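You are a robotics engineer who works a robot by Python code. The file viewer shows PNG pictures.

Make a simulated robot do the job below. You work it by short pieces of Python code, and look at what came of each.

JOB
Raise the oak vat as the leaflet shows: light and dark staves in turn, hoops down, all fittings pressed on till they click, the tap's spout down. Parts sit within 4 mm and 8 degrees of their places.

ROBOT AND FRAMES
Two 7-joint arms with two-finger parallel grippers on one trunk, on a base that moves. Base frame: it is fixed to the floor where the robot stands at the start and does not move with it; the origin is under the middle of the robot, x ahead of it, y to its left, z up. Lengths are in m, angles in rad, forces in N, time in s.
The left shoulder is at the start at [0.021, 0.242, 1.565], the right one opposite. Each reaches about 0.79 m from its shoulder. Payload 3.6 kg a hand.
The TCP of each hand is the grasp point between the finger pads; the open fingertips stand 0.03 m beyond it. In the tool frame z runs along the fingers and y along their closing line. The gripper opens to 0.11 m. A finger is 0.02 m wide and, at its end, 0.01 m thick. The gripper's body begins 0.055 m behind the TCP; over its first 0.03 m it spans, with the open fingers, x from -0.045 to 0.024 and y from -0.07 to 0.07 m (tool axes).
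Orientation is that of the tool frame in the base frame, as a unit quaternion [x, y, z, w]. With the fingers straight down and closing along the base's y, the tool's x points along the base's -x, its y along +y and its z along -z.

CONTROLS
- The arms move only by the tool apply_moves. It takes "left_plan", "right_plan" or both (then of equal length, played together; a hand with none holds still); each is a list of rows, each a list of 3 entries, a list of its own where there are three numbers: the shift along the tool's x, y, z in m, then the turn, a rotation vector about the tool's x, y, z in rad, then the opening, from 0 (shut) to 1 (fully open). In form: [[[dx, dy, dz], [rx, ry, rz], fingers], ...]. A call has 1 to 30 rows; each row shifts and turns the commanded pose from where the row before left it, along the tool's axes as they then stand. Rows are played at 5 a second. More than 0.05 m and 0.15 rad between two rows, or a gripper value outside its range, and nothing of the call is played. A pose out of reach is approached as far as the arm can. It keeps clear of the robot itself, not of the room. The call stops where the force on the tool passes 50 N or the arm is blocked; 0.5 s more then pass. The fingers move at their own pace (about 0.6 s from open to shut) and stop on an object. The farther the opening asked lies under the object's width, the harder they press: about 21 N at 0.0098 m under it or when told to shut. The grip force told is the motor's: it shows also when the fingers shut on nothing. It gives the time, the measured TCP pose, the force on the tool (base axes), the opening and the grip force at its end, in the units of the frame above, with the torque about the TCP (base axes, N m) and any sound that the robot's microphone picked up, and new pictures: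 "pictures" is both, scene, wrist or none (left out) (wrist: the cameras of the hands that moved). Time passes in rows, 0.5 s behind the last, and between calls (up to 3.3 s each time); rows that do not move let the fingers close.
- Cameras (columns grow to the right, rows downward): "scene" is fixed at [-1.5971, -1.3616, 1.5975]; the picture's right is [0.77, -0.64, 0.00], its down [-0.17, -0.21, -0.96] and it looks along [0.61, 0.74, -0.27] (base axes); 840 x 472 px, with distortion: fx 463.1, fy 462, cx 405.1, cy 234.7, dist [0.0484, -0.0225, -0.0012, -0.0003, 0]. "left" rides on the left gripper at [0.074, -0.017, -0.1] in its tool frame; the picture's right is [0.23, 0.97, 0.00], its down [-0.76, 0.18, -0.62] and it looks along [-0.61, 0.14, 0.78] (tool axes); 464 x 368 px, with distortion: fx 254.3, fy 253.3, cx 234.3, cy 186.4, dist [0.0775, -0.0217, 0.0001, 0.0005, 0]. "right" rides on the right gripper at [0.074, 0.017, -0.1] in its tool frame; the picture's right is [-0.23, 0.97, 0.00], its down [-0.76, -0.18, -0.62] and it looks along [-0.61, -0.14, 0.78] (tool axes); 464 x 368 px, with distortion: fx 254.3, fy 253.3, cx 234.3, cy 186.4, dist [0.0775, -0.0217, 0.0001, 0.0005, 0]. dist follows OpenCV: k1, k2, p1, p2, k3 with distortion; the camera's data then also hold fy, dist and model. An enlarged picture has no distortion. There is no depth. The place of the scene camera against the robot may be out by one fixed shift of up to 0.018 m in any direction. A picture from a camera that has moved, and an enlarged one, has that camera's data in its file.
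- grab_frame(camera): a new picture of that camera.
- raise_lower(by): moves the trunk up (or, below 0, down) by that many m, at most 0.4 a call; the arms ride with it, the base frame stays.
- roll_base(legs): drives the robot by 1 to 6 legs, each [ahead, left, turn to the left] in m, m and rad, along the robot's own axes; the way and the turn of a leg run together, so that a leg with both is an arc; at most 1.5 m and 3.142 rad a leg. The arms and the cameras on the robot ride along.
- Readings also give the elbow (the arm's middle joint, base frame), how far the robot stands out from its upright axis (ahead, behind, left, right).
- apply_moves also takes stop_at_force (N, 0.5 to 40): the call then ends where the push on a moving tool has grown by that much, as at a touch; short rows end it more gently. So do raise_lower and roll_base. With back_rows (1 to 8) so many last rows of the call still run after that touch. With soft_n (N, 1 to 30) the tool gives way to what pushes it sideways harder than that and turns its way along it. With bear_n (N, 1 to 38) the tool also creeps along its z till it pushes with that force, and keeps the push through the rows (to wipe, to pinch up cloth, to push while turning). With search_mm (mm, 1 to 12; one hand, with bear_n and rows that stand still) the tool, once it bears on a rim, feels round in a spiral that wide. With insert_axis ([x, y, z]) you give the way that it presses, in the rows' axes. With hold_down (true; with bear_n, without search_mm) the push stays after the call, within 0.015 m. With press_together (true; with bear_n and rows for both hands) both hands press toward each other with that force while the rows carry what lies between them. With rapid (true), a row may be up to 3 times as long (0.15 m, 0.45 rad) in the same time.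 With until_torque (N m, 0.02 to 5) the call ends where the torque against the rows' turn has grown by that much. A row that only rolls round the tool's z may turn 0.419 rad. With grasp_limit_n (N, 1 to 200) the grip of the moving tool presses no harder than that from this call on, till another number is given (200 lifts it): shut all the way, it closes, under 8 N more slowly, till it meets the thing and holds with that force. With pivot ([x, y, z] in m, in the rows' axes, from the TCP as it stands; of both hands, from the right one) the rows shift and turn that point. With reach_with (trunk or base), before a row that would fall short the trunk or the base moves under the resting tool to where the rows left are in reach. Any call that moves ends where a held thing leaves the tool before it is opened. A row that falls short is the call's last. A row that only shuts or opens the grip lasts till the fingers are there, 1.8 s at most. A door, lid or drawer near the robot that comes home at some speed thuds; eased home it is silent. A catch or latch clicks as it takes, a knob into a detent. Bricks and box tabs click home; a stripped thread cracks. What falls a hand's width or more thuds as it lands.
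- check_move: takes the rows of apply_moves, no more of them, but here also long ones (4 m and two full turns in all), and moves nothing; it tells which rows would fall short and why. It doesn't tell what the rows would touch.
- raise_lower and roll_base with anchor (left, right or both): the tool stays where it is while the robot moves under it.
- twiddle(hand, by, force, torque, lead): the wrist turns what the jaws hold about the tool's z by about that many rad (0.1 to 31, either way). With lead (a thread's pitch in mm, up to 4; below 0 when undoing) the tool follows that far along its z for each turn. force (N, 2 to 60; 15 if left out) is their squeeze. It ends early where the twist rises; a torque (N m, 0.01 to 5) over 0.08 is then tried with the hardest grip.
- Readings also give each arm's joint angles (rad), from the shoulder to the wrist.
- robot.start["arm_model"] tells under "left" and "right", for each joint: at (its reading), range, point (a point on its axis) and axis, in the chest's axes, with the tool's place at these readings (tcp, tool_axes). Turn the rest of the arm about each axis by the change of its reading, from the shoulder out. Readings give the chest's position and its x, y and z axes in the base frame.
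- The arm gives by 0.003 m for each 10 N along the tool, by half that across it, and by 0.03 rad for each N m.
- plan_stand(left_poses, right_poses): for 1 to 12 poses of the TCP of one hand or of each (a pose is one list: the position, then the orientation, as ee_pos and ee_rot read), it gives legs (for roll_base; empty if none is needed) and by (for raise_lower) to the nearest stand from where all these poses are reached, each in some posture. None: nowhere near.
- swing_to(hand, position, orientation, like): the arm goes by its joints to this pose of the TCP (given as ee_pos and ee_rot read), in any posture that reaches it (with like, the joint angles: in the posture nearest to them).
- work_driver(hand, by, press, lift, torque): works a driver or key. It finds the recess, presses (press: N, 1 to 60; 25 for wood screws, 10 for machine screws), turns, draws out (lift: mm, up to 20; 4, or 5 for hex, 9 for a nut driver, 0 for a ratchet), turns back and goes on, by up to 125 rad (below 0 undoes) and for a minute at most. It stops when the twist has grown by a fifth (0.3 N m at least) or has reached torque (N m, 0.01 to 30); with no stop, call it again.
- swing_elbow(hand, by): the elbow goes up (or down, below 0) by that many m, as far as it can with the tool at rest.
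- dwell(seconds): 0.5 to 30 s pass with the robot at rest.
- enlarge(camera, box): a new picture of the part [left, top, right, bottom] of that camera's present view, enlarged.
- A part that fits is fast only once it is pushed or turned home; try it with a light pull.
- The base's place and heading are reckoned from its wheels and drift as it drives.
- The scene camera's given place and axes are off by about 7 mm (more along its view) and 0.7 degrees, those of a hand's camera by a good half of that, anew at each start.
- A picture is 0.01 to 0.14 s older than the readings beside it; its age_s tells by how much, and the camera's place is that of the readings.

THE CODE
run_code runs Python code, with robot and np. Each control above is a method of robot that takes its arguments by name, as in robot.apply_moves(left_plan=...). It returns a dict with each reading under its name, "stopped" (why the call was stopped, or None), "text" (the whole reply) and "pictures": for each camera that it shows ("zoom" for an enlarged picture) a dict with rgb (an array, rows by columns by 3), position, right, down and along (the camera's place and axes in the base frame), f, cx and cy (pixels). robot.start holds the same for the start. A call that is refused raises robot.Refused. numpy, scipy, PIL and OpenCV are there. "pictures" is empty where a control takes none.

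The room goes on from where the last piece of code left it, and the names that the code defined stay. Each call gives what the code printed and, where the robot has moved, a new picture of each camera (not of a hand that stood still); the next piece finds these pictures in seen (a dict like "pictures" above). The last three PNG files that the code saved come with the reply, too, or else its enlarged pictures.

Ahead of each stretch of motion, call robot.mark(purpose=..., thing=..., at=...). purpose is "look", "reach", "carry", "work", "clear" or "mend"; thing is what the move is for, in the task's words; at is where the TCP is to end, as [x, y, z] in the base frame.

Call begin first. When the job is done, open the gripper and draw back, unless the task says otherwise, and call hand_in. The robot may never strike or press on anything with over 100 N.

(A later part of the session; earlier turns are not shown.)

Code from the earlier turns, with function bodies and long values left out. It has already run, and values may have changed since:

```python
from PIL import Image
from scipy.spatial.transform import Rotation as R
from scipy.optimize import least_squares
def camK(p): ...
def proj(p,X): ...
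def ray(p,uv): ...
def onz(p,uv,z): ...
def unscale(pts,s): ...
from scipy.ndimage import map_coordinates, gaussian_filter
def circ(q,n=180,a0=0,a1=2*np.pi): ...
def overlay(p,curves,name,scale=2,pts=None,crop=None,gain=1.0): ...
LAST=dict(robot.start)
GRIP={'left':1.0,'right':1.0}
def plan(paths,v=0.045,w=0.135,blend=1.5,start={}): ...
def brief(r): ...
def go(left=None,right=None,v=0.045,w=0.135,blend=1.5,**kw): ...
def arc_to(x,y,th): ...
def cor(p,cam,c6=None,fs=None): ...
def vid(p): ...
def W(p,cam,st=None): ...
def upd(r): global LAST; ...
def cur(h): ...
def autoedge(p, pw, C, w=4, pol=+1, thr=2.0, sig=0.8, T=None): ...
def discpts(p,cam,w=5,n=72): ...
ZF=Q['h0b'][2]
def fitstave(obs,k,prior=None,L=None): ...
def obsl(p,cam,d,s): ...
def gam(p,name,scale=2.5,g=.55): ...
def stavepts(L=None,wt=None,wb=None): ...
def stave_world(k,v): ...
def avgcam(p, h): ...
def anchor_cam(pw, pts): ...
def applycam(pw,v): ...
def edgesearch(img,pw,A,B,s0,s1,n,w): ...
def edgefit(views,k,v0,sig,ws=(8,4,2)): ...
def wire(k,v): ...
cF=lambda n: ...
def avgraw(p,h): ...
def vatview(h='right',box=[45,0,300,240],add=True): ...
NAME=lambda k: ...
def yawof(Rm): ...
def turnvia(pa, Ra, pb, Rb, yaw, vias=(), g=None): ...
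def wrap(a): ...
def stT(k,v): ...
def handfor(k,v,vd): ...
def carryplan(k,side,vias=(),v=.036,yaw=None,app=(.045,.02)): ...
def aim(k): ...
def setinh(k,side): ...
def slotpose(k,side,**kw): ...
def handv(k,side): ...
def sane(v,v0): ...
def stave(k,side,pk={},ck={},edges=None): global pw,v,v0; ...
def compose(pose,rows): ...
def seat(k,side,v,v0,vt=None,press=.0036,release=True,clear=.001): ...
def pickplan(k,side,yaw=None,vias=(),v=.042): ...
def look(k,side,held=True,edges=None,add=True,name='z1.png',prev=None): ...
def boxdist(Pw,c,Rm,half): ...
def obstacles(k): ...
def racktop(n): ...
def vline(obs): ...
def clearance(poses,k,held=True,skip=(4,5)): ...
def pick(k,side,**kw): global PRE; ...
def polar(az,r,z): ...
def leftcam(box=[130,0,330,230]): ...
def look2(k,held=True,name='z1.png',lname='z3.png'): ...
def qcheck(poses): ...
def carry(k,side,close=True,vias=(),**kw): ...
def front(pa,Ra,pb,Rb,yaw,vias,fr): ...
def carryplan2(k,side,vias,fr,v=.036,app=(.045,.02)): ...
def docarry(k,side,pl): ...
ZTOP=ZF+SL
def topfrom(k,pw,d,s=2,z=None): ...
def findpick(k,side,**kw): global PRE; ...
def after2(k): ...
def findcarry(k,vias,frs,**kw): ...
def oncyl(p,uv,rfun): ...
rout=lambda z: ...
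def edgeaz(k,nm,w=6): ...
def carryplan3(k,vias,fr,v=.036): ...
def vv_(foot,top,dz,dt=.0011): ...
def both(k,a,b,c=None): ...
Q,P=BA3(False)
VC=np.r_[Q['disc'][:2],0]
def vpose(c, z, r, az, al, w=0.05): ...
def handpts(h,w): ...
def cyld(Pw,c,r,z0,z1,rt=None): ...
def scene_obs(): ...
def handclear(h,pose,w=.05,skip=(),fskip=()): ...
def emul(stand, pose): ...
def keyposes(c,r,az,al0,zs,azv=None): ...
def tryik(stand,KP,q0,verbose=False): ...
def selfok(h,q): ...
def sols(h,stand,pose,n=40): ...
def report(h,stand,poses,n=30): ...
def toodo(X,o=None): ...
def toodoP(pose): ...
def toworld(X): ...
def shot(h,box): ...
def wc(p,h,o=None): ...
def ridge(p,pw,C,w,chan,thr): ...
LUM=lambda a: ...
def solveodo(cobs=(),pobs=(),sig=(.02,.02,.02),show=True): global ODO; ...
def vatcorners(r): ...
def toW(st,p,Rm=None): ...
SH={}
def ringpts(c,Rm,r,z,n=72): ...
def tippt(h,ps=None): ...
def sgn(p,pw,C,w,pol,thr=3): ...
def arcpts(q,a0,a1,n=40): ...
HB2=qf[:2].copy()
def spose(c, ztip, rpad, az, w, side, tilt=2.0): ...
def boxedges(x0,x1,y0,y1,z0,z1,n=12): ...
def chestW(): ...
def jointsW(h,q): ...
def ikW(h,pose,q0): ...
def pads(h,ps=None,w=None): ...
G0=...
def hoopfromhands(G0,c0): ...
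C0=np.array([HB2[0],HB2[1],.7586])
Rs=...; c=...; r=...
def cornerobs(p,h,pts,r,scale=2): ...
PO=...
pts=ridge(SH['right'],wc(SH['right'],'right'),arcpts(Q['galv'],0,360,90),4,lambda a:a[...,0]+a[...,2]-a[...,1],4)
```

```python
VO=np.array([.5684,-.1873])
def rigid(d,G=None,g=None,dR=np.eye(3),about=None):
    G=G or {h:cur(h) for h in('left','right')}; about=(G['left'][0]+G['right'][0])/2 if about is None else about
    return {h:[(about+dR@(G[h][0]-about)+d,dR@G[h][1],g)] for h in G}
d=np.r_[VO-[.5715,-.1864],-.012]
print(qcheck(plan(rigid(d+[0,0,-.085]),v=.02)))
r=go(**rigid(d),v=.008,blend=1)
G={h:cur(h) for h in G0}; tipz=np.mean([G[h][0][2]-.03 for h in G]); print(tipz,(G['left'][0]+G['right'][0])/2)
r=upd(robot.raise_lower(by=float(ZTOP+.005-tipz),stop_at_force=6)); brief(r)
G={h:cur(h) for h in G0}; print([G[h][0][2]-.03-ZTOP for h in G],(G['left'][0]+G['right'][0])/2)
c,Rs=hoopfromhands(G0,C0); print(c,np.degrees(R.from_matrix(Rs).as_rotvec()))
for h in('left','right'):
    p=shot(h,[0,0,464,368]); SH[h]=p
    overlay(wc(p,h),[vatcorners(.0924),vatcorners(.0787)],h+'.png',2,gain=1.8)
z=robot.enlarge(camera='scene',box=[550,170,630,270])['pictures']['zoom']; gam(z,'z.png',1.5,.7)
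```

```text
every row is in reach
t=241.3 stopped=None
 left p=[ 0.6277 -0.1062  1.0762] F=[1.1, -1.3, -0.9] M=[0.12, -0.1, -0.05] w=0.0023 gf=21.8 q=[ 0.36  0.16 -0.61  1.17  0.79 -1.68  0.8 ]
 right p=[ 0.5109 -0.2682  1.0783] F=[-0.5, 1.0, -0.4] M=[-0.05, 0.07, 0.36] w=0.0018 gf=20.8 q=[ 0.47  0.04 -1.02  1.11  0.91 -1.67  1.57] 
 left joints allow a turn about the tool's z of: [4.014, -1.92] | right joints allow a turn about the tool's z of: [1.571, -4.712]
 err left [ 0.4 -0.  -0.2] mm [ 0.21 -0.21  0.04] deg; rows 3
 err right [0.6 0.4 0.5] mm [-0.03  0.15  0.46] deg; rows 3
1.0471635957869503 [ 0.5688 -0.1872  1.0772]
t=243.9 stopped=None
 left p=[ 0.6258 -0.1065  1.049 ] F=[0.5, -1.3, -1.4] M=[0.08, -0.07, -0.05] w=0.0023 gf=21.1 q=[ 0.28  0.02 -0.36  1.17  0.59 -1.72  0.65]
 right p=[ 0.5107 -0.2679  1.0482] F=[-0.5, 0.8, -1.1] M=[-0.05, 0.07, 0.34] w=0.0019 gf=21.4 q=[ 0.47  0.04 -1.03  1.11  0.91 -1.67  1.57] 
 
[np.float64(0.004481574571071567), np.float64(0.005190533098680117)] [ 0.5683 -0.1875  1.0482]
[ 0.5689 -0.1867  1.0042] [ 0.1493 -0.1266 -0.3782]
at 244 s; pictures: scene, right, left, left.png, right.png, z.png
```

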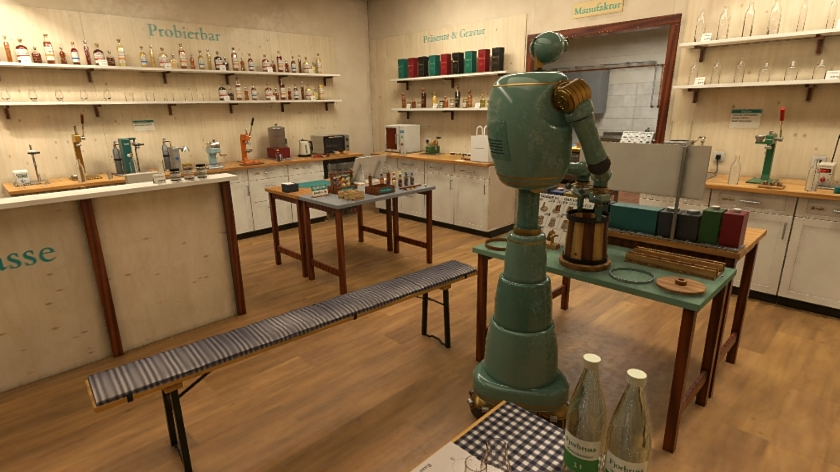

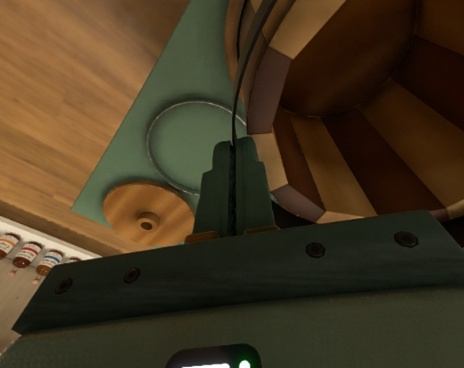

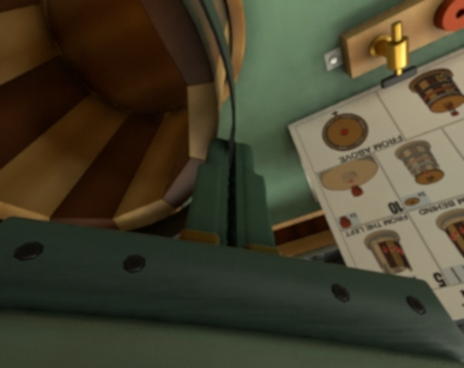

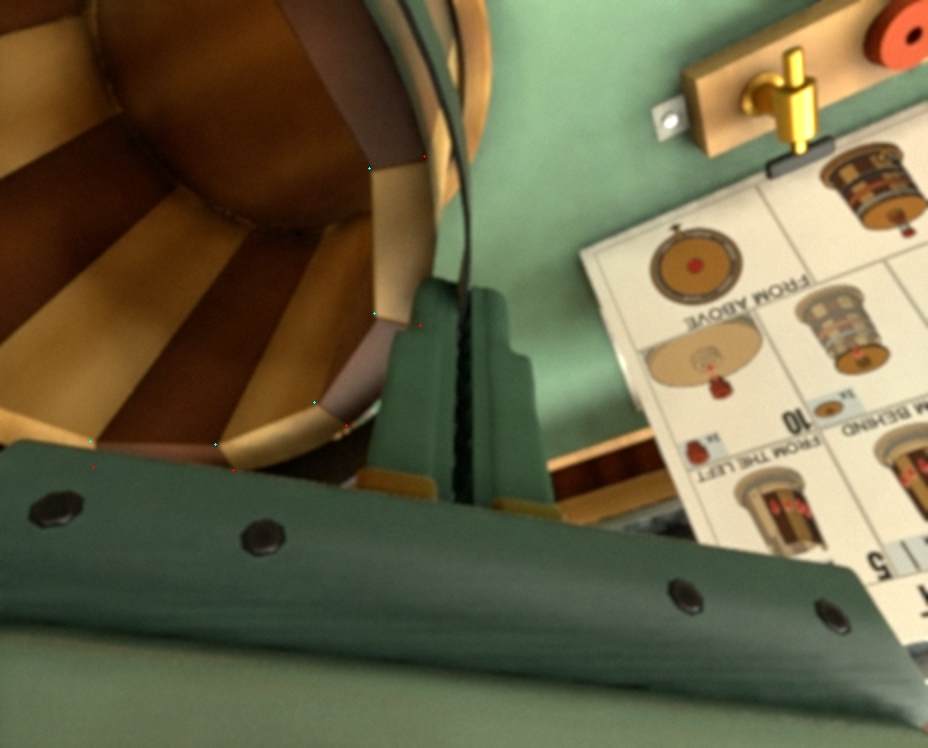

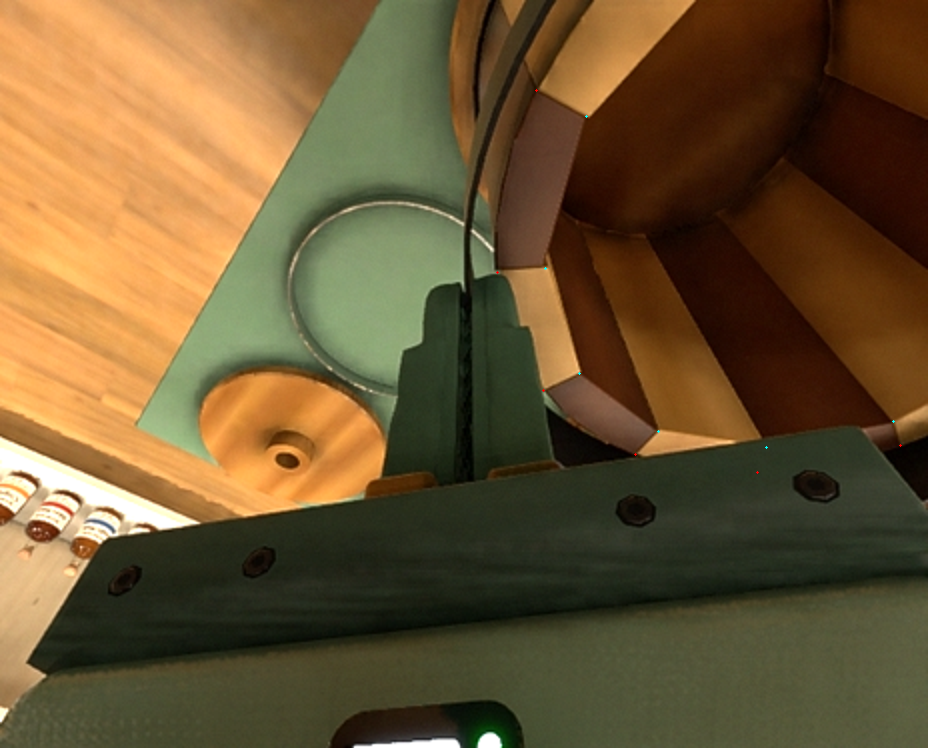

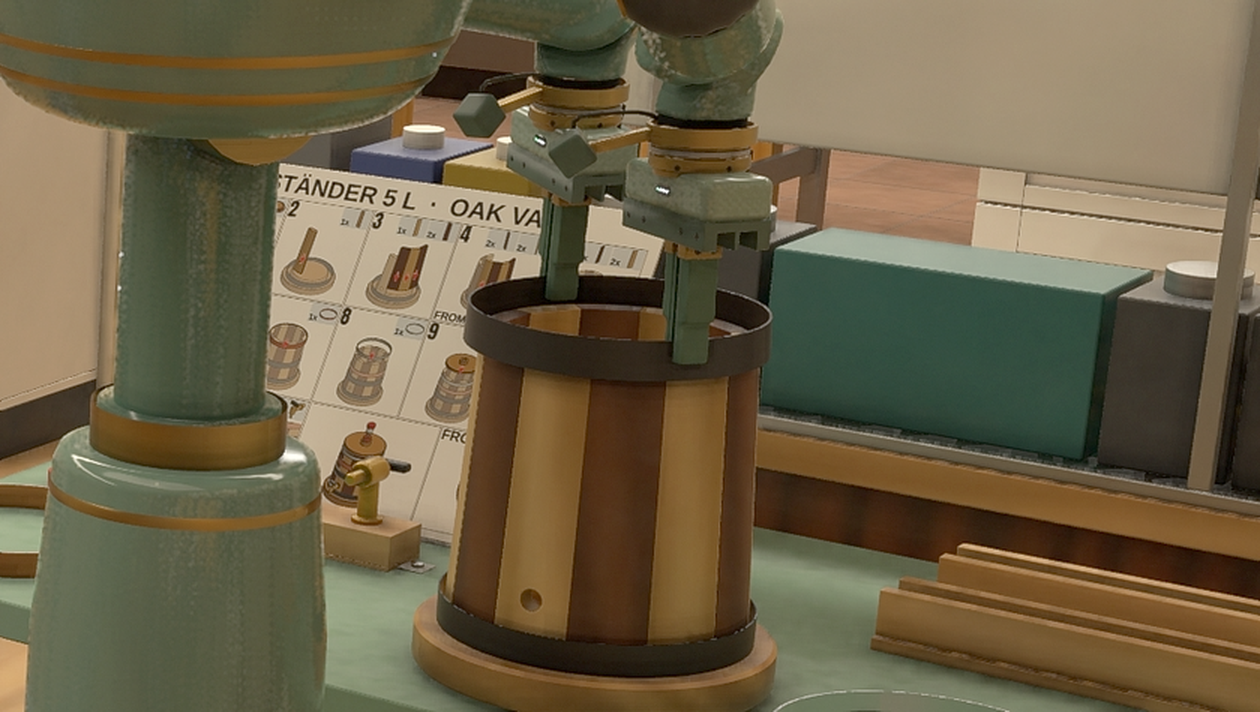

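```python
def inrows(steps,gs,G=None):
    G=G or {h:cur(h) for h in('left','right')}; u=G['left'][0]-G['right'][0]; u[2]=0; u/=np.linalg.norm(u)
    return {h+'_plan':[[list(map(float,G[h][1].T@(u*s*(-1 if h=='left' else 1)))),[0,0,0],float(g)] for s,g in zip(steps,gs)] for h in G},u
def squeeze():
    u=np.array(LAST['left_ee_pos'])-np.array(LAST['right_ee_pos']); u[2]=0; u/=np.linalg.norm(u)
    return float(u@(np.array(LAST['left_ft_force'])-np.array(LAST['right_ft_force']))/2)
GC={h:cur(h) for h in G0}
rows,u=inrows([.002,.002,.002],[0,0,0],GC); r=upd(robot.apply_moves(**rows)); brief(r); print('squeeze',squeeze())
G={h:cur(h) for h in G0}; print({h:(((G[h][0]-GC[h][0])*1e3).round(1),np.degrees(R.from_matrix(G[h][1]@GC[h][1].T).as_rotvec()).round(2)) for h in G})
```

```text
t=244.9 stopped=None
 left p=[ 0.6257 -0.107   1.049 ] F=[9.0, 8.7, -1.8] M=[0.21, -0.24, 0.04] w=0.0023 gf=20.6 q=[ 0.28  0.01 -0.36  1.17  0.58 -1.72  0.66]
 right p=[ 0.5121 -0.2676  1.0471] F=[-8.7, -8.4, 0.1] M=[-0.09, 0.14, 0.38] w=0.0019 gf=21.1 q=[ 0.48  0.03 -1.03  1.09  0.91 -1.67  1.57] 
 left joints allow a turn about the tool's z of: [4.014, -0.698] | right joints allow a turn about the tool's z of: [1.571, -4.712]
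squeeze 12.090962812420884
{'left': (array([-0.7, -0.2,  0.5]), array([ 0.61, -0.38,  0.18])), 'right': (array([ 1.2,  0.5, -1.1]), array([-0.55,  0.31,  0.09]))}
at 245 s; pictures: scene
```

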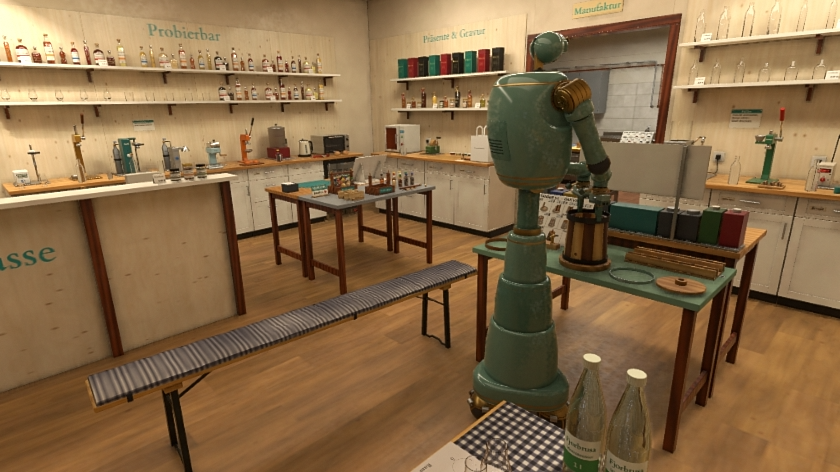

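```python
def convert(extra=.0035,wf=.027,n=7,up=.001,G=None):
    G=G or {h:cur(h) for h in('left','right')}
    ws=np.linspace(.002,wf,n+1)[1:]; dw=(wf-.002)/n/2
    steps=[dw+extra/2,dw+extra/2]+[dw]*(n-2)+[0]; gs=[0]+list(ws/.11)
    rows,u=inrows(steps,gs,G)
    for h in G: rows[h+'_plan'][0][0]=list(map(float,np.array(rows[h+'_plan'][0][0])+G[h][1].T@[0,0,up]))
    r=upd(robot.apply_moves(**rows)); GRIP.update(left=float(gs[-1]),right=float(gs[-1])); brief(r); print('squeeze',squeeze()); return r
r=convert(G=GC)
G={h:cur(h) for h in G0}; print({h:(((G[h][0]-GC[h][0])*1e3).round(1),np.degrees(R.from_matrix(G[h][1]@GC[h][1].T).as_rotvec()).round(2)) for h in G})
def padradii():
    for h in('left','right'):
        print(h,[[(round(float(np.hypot(*(p[i,:2]-VO))),4)) for i in(6,13,0,7)]+[round(float(p[6,2]-ZTOP),4)] for p in pads(h)])
padradii()
for h in('left','right'):
    p=shot(h,[0,0,464,368]); SH[h]=p
    overlay(wc(p,h),[vatcorners(.0924),vatcorners(.0787)],h+'.png',2,gain=1.8)
z=robot.enlarge(camera='scene',box=[550,170,630,270])['pictures']['zoom']; gam(z,'z.png',1.5,.7)
```

```text
t=246.8 stopped=None
 left p=[ 0.6148 -0.1249  1.0485] F=[-0.4, 0.6, -0.2] M=[0.01, 0.0, 0.02] w=0.0277 gf=0.0 q=[ 0.28 -0.02 -0.37  1.17  0.57 -1.74  0.68]
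 right p=[ 0.5256 -0.2509  1.0497] F=[0.5, -0.2, -0.1] M=[-0.04, -0.03, -0.01] w=0.0274 gf=0.1 q=[ 0.5  -0.03 -1.03  1.02  0.9  -1.65  1.57] 
 left joints allow a turn about the tool's z of: [4.014, -0.524] | right joints allow a turn about the tool's z of: [1.396, -4.712]
squeeze 0.06646014497981927
{'left': (array([-12.7, -18.2,   0.5]), array([0.1 , 0.13, 0.04])), 'right': (array([14.6, 17.5,  1.2]), array([ 0.19, -0.07, -0.42]))}
left [[0.0653, 0.0651, 0.0626, 0.0623, 0.0043], [0.0927, 0.0925, 0.0899, 0.0897, 0.0056]]
right [[0.0923, 0.0923, 0.0899, 0.0898, 0.007], [0.0651, 0.0652, 0.0627, 0.0627, 0.0059]]
at 247 s; pictures: scene, right, left, left.png, right.png, z.png
```

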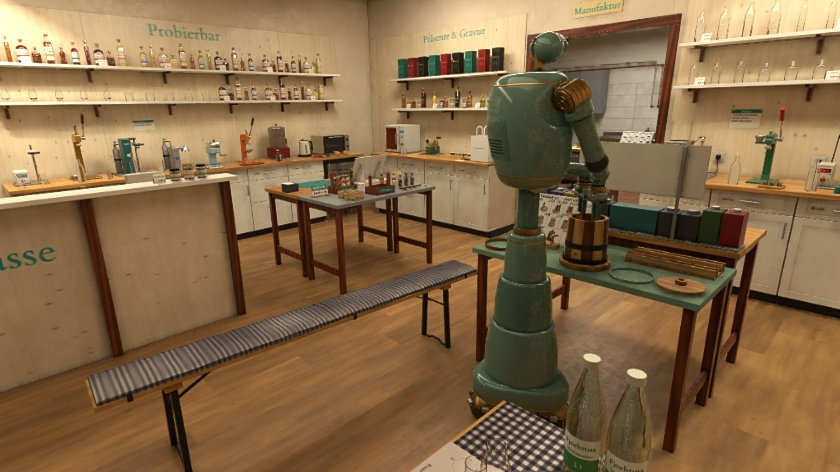

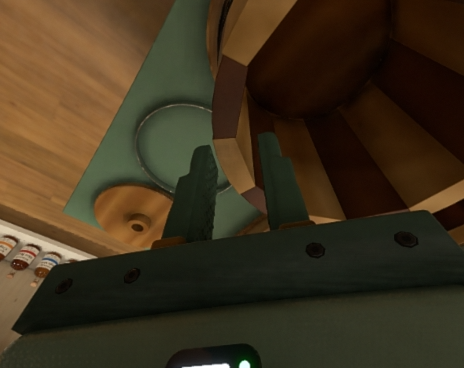

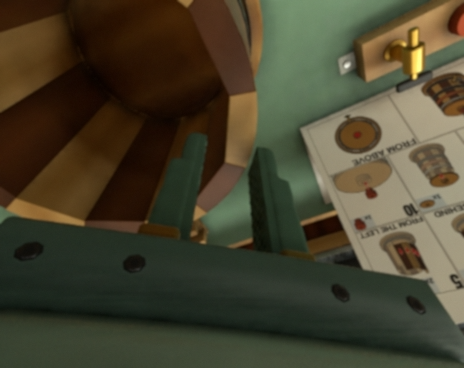

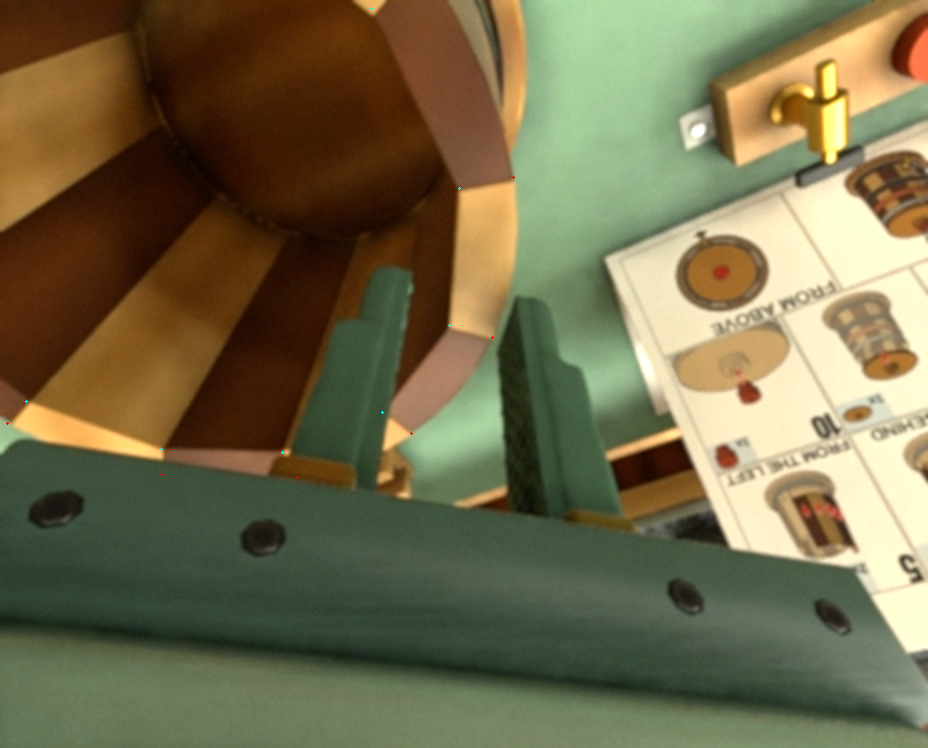

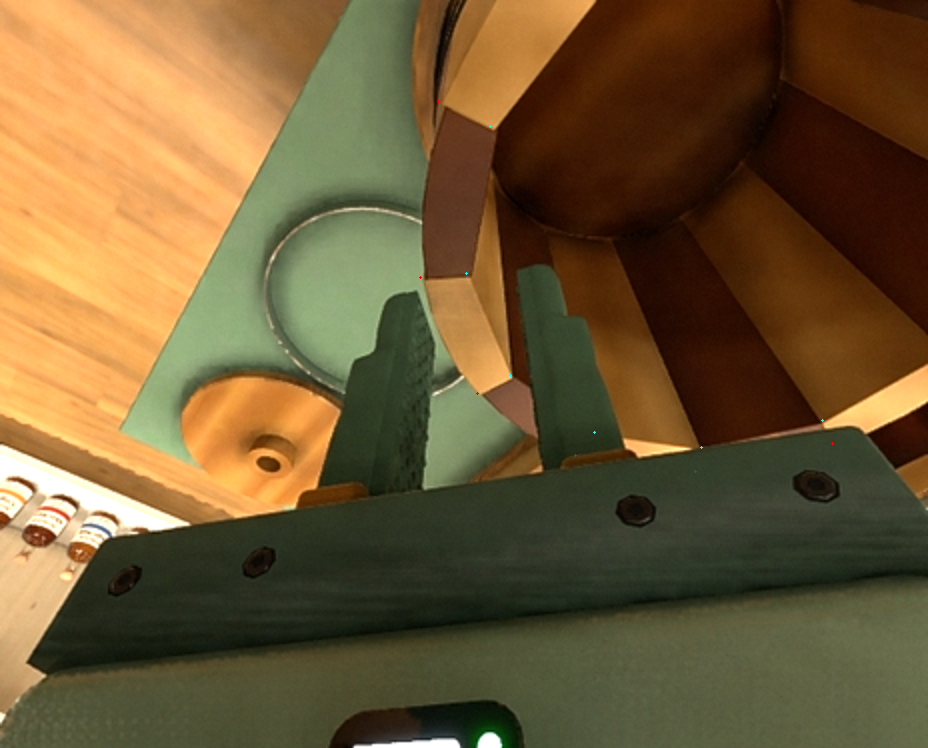

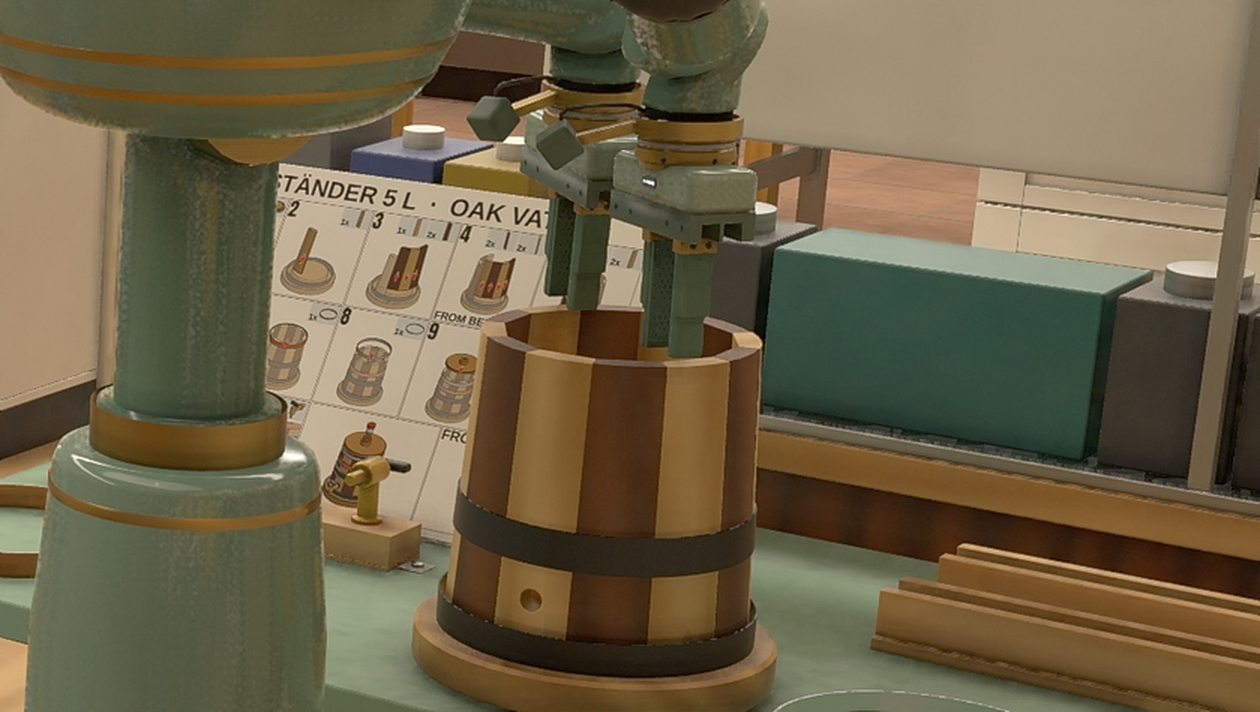

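```python
print([l for l in r['text'].split('\n') if not l.startswith(('left_','right_'))])
z=robot.enlarge(camera='scene',box=[560,205,615,275])['pictures']['zoom']; pw=W(z,'scene'); print(z['rgb'].shape)
def cone(hh,dr=0,a0=0,a1=360,n=90): return arcpts([VC[0],VC[1],ZF+hh,.1042-.0535*hh+dr],a0,a1,n)
overlay(pw,[cone(.221,0,140,320,40),cone(.1,.002,140,320,40),cone(.072,.002,140,320,40),arcpts(Q['h0'],140,320,40),arcpts(Q['h0b'],140,320,40)],'z.png',2,gain=1.7)
ZH1=z
```

```text
['clock: 246.8', "left joints allow a turn about the tool's z of: [4.014, -0.524]", "right joints allow a turn about the tool's z of: [1.396, -4.712]", 'trunk travel left (down, up): [-0.712, 0.051]', 'robot x, y, heading: [0.1922, -0.0941, -0.401]', 'stands out: [0.456, 0.326, 0.3, 0.305]', 'chest position: [0.1942, -0.0957, 1.5988]', 'chest axes: [[0.9201, -0.3916, -0.0011], [0.3916, 0.9201, -0.0001], [0.0011, -0.0004, 1.0]]']
(475, 840, 3)
at 247 s; pictures: z.png
```

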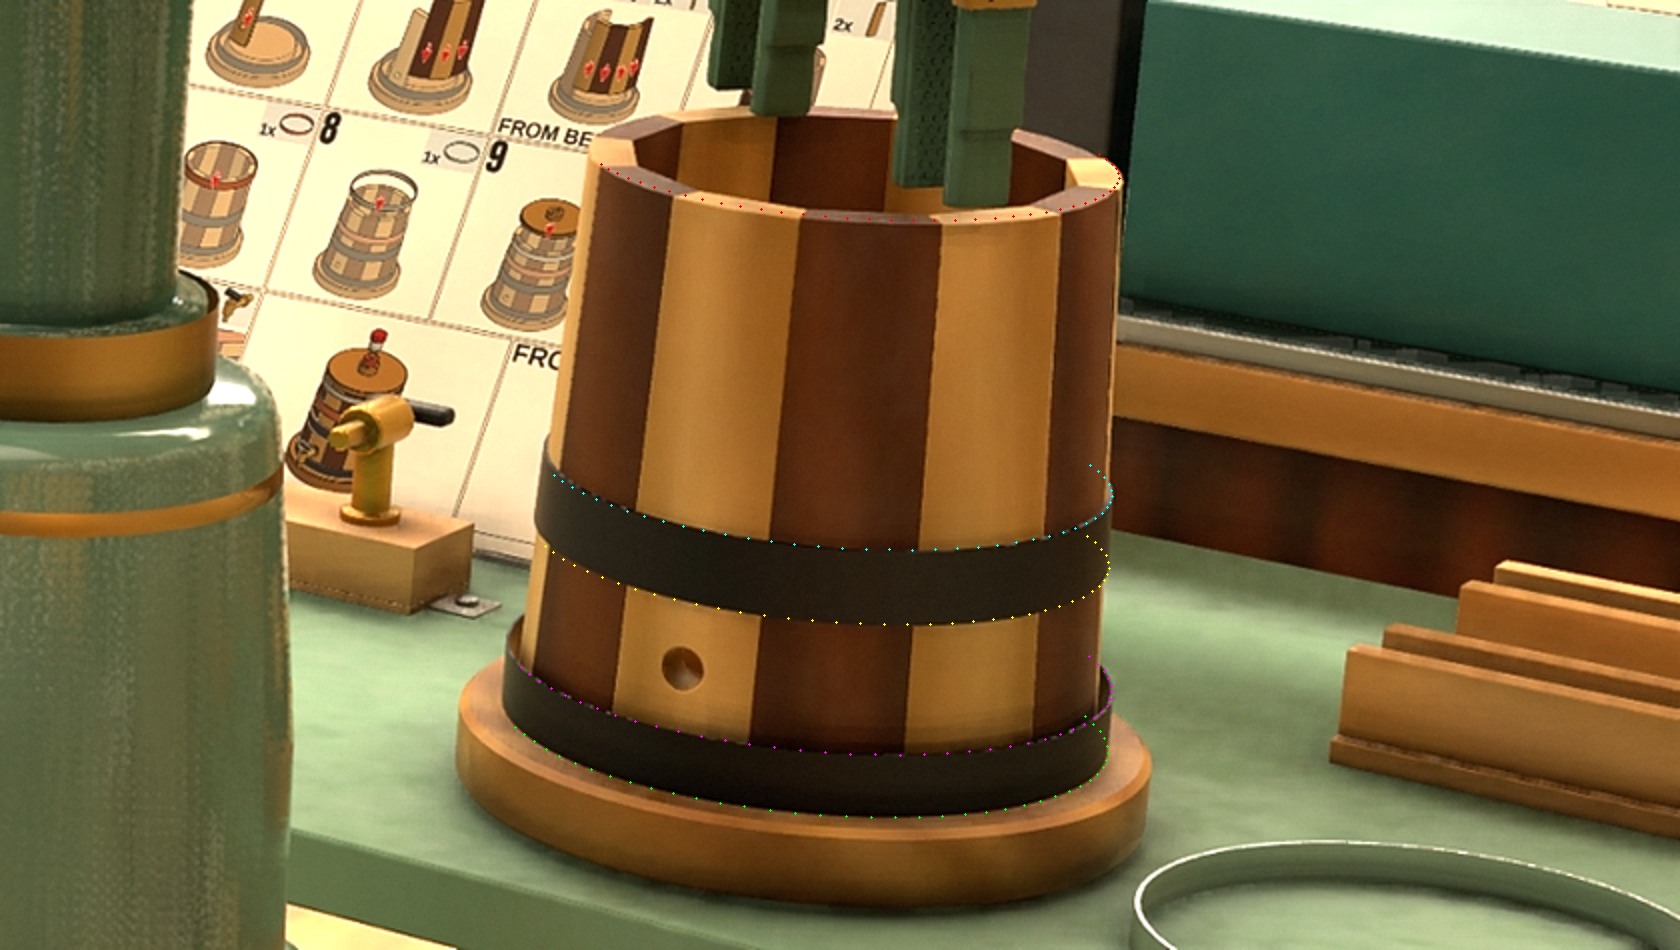

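```python
def rotsave(p,name,ang,scale,g=.8):
    a=(255*(np.asarray(p['rgb'])/255.)**g).astype('uint8'); im=Image.fromarray(a); im=im.resize((int(im.width*scale),int(im.height*scale)),Image.BICUBIC).rotate(ang,Image.BICUBIC,expand=False); im.save(name)
LZ1=shot('left',[405,135,464,200]); rotsave(LZ1,'a.png',160,2)
LZ2=shot('left',[405,62,464,125]); rotsave(LZ2,'b.png',150,2)
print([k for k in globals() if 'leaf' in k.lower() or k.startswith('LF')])
import glob,os; print(sorted(glob.glob('*.png'),key=os.path.getmtime)[:400])
```

```text
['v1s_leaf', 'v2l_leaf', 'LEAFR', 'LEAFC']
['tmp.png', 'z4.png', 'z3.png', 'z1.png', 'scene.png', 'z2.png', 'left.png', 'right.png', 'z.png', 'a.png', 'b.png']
at 247 s; pictures: a.png, b.png
```

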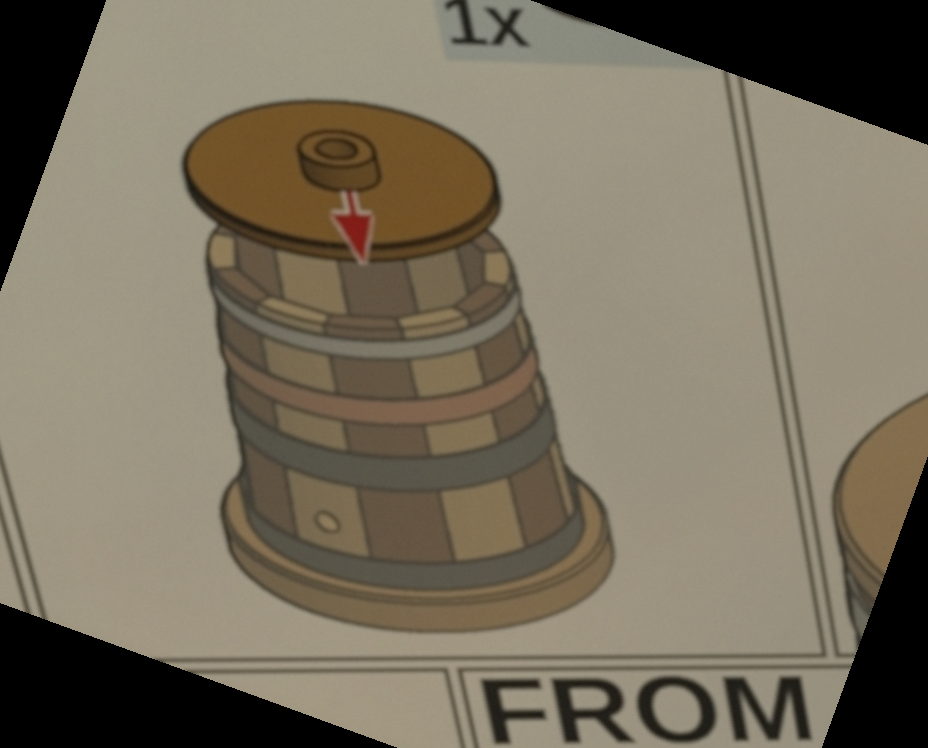

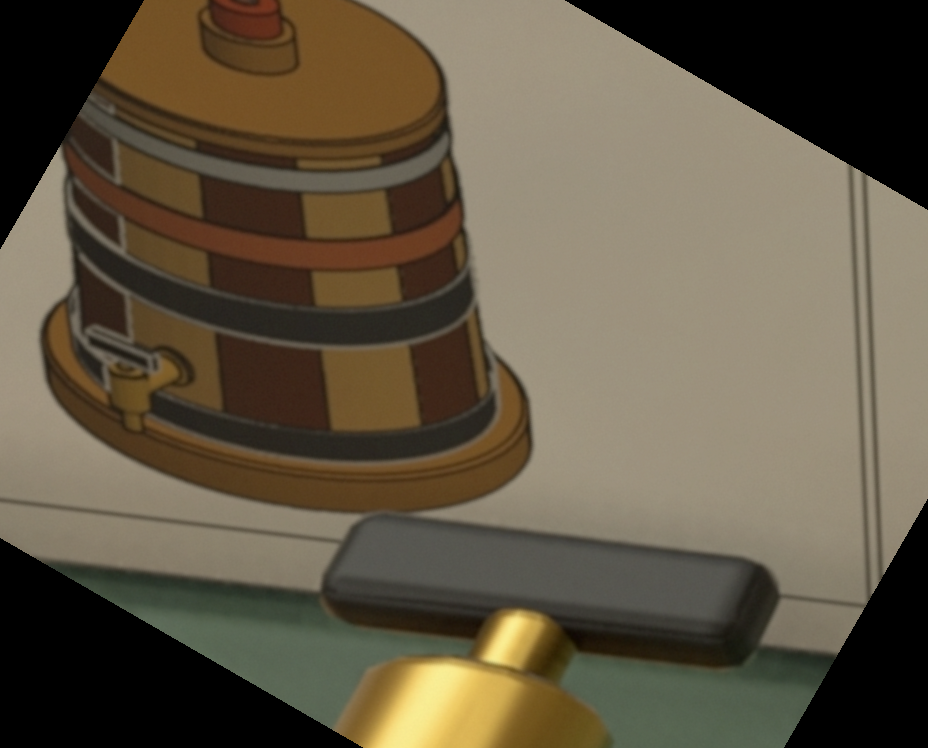

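```python
def hoopedge(z,h0,Hh,dr=.002,a0=165,a1=290):
    pw=W(z,'scene'); out=[]
    for hh in(h0,h0+Hh):
        C=cone(hh,dr,a0,a1,60); pts,o=autoedge(z,pw,C,7,0,1.2)
        # intersect the rays with the cone's radius there
        c,v=ray(pw,pts); rr=.1042-.0535*hh+dr; o2=c[:2]-VC[:2]; a=(v[:,:2]**2).sum(1); b=v[:,:2]@o2; t=(-b-np.sqrt(b*b-a*(o2@o2-rr*rr)))/a; X=c+t[:,None]*v
        A=np.c_[np.ones(len(X)),X[:,:2]-VC[:2]]; s=least_squares(lambda k:(A@k-(X[:,2]-ZF))*1e3,[hh,0,0],loss='soft_l1',f_scale=.3)
        out.append((round(float(np.median(X[:,2]-ZF)),4),np.degrees(s.x[1:]).round(1),len(X)))
    return out
print(hoopedge(ZH1,.072,.028))
r=upd(robot.dwell(seconds=4)); print([l for l in r['text'].split('\n') if 'sound' in l or 'clock' in l])
ZH2=robot.enlarge(camera='scene',box=[560,205,615,275])['pictures']['zoom']; print(hoopedge(ZH2,.072,.028))
za=shot('right',[200,0,464,230]); gam(za,'a.png',2.5,.55)
zb=shot('left',[40,0,290,200]); gam(zb,'b.png',2.5,.55)
```

```text
[(0.0719, array([0.7, 0.9]), 56), (0.1002, array([0.1, 0.7]), 57)]
['clock: 250.8']
[(0.0719, array([0.8, 1. ]), 57), (0.1002, array([0.2, 0.8]), 56)]
at 251 s; pictures: scene, a.png, b.png
```

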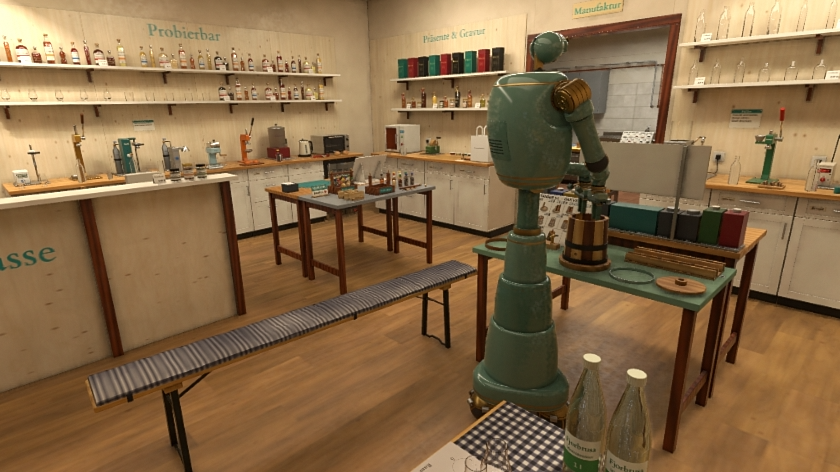

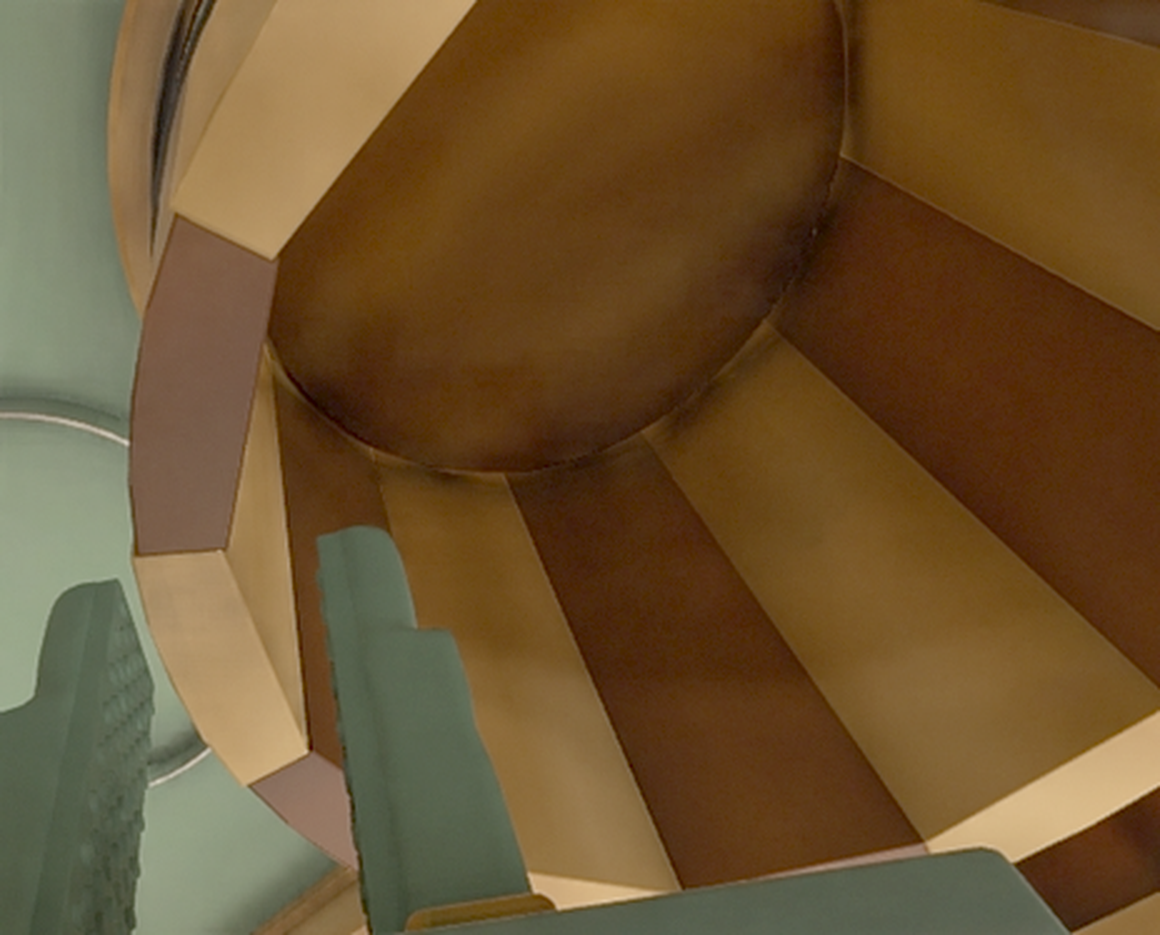

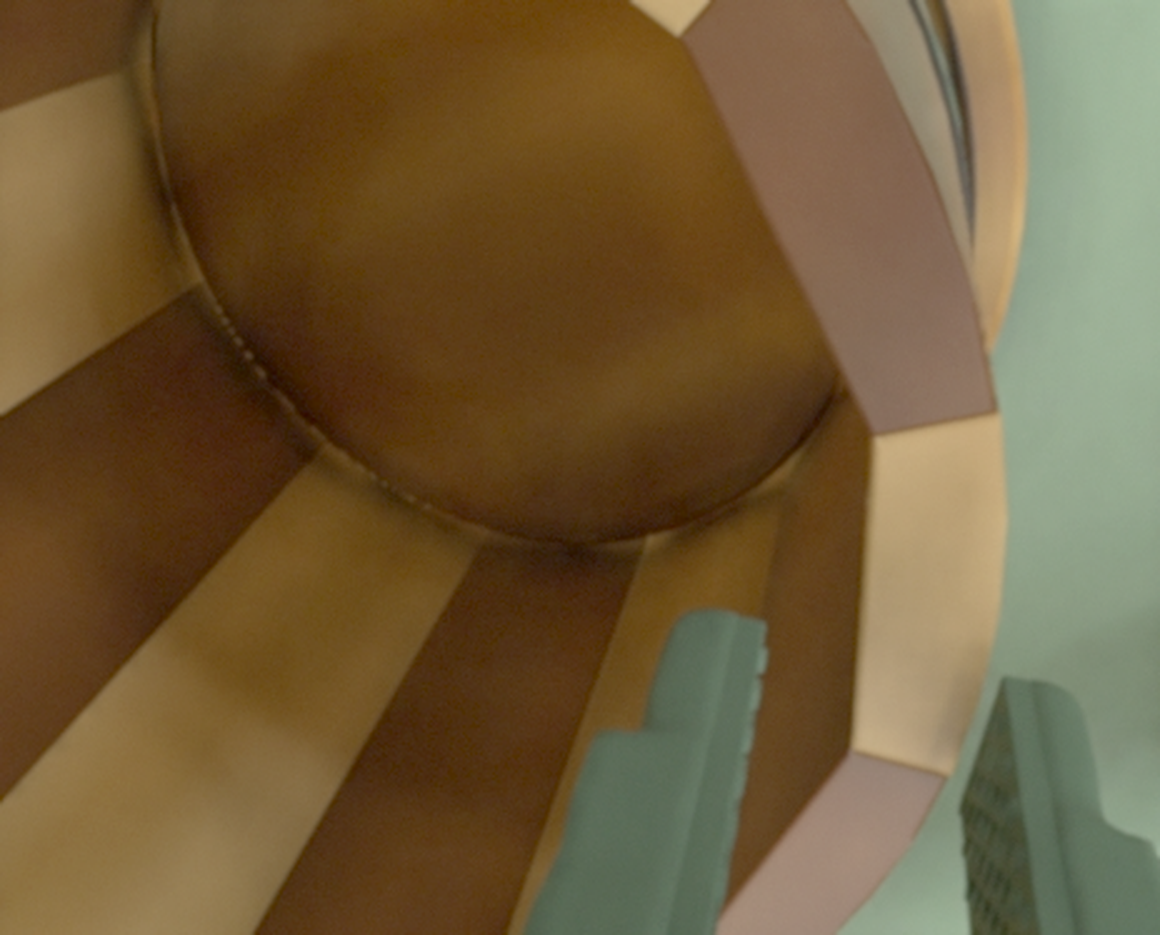

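```python
old=np.asarray(Image.open('z2.png').convert('RGB')).astype(float); Image.open('z2.png').save('before_hoop.png')
zn=robot.enlarge(camera='scene',box=[495,185,595,265])['pictures']['zoom']; gam(zn,'after_hoop.png',1.6,.6); new=np.asarray(Image.open('after_hoop.png').convert('RGB')).astype(float)
pwn=W(zn,'scene'); mmpp=np.linalg.norm(np.r_[VC[:2],.9]-camK(pwn)[3])/(pwn['f']*1.6)*1e3; print('mm/px',mmpp)
def shiftx(x,y,hw=7,hh=9):
    A=gaussian_filter(old,(1,1,0)); B=gaussian_filter(new,(1,1,0)); yy,xx=np.mgrid[y-hh:y+hh+1,x-hw:x+hw+1].astype(float); best=[]
    ga=np.gradient(A,axis=1); gb=np.gradient(B,axis=1); a=np.stack([map_coordinates(ga[...,k],[yy,xx],order=1) for k in range(3)]).ravel()
    ss=np.arange(-4,4.01,.05)
    for s in ss:
        b=np.stack([map_coordinates(gb[...,k],[yy,xx+s],order=3,prefilter=False) for k in range(3)]).ravel(); best.append(a@b/np.linalg.norm(a)/np.linalg.norm(b))
    i=int(np.argmax(best)); return round(ss[i]*mmpp,2),round(best[i],2)
from scipy.ndimage import gaussian_filter
old_=old; 
for hh in(.2,.16,.125,.055,.035):
    row=[]
    for az in(AZ for AZ in np.array([138.9,168.9,198.9,228.9,258.9,288.9])+.3):
        X=cone(hh,0,az,az,1); u,v=(proj(pwn,X)[0]+.5)*1.6; row.append((int(az),)+shiftx(int(u),int(v)))
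    C=(proj(pwn,cone(hh,0,0,360,360))+.5)*1.6
    for k,nm in((np.argmin(C[:,0]),'L'),(np.argmax(C[:,0]),'R')): row.append((nm,)+shiftx(int(C[k,0]),int(C[k,1])))
    print(hh,row)
za=shot('right',[205,100,275,160]); gam(za,'a.png',2,.55)
zb=shot('right',[195,0,265,70]); gam(zb,'b.png',2,.55)
```

```text
mm/px 0.5803921102368887
0.2 [(139, np.float64(0.58), np.float64(0.99)), (169, np.float64(-0.35), np.float64(0.98)), (199, np.float64(0.15), np.float64(0.98)), (229, np.float64(0.03), np.float64(0.98)), (259, np.float64(0.73), np.float64(0.97)), (289, np.float64(-2.32), np.float64(0.7)), ('L', np.float64(0.58), np.float64(0.93)), ('R', np.float64(1.04), np.float64(0.62))]
0.16 [(139, np.float64(0.58), np.float64(0.98)), (169, np.float64(-0.35), np.float64(0.98)), (199, np.float64(0.09), np.float64(0.99)), (229, np.float64(-0.06), np.float64(0.98)), (259, np.float64(0.75), np.float64(0.96)), (289, np.float64(0.26), np.float64(0.89)), ('L', np.float64(0.29), np.float64(0.89)), ('R', np.float64(0.38), np.float64(0.91))]
0.125 [(139, np.float64(0.46), np.float64(0.98)), (169, np.float64(-0.35), np.float64(0.98)), (199, np.float64(0.06), np.float64(0.99)), (229, np.float64(-0.17), np.float64(0.98)), (259, np.float64(0.52), np.float64(0.97)), (289, np.float64(0.55), np.float64(0.97)), ('L', np.float64(0.29), np.float64(0.97)), ('R', np.float64(0.61), np.float64(0.97))]
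0.055 [(139, np.float64(0.26), np.float64(0.98)), (169, np.float64(-0.2), np.float64(0.98)), (199, np.float64(0.03), np.float64(0.99)), (229, np.float64(-0.09), np.float64(0.99)), (259, np.float64(0.17), np.float64(0.95)), (289, np.float64(-0.06), np.float64(0.98)), ('L', np.float64(0.35), np.float64(0.68)), ('R', np.float64(-0.0), np.float64(0.98))]
0.035 [(139, np.float64(0.12), np.float64(0.98)), (169, np.float64(-0.23), np.float64(0.98)), (199, np.float64(0.03), np.float64(0.99)), (229, np.float64(-0.12), np.float64(0.99)), (259, np.float64(-0.0), np.float64(0.98)), (289, np.float64(0.15), np.float64(0.98)), ('L', np.float64(0.03), np.float64(0.82)), ('R', np.float64(0.09), np.float64(0.97))]
at 251 s; pictures: after_hoop.png, a.png, b.png
```

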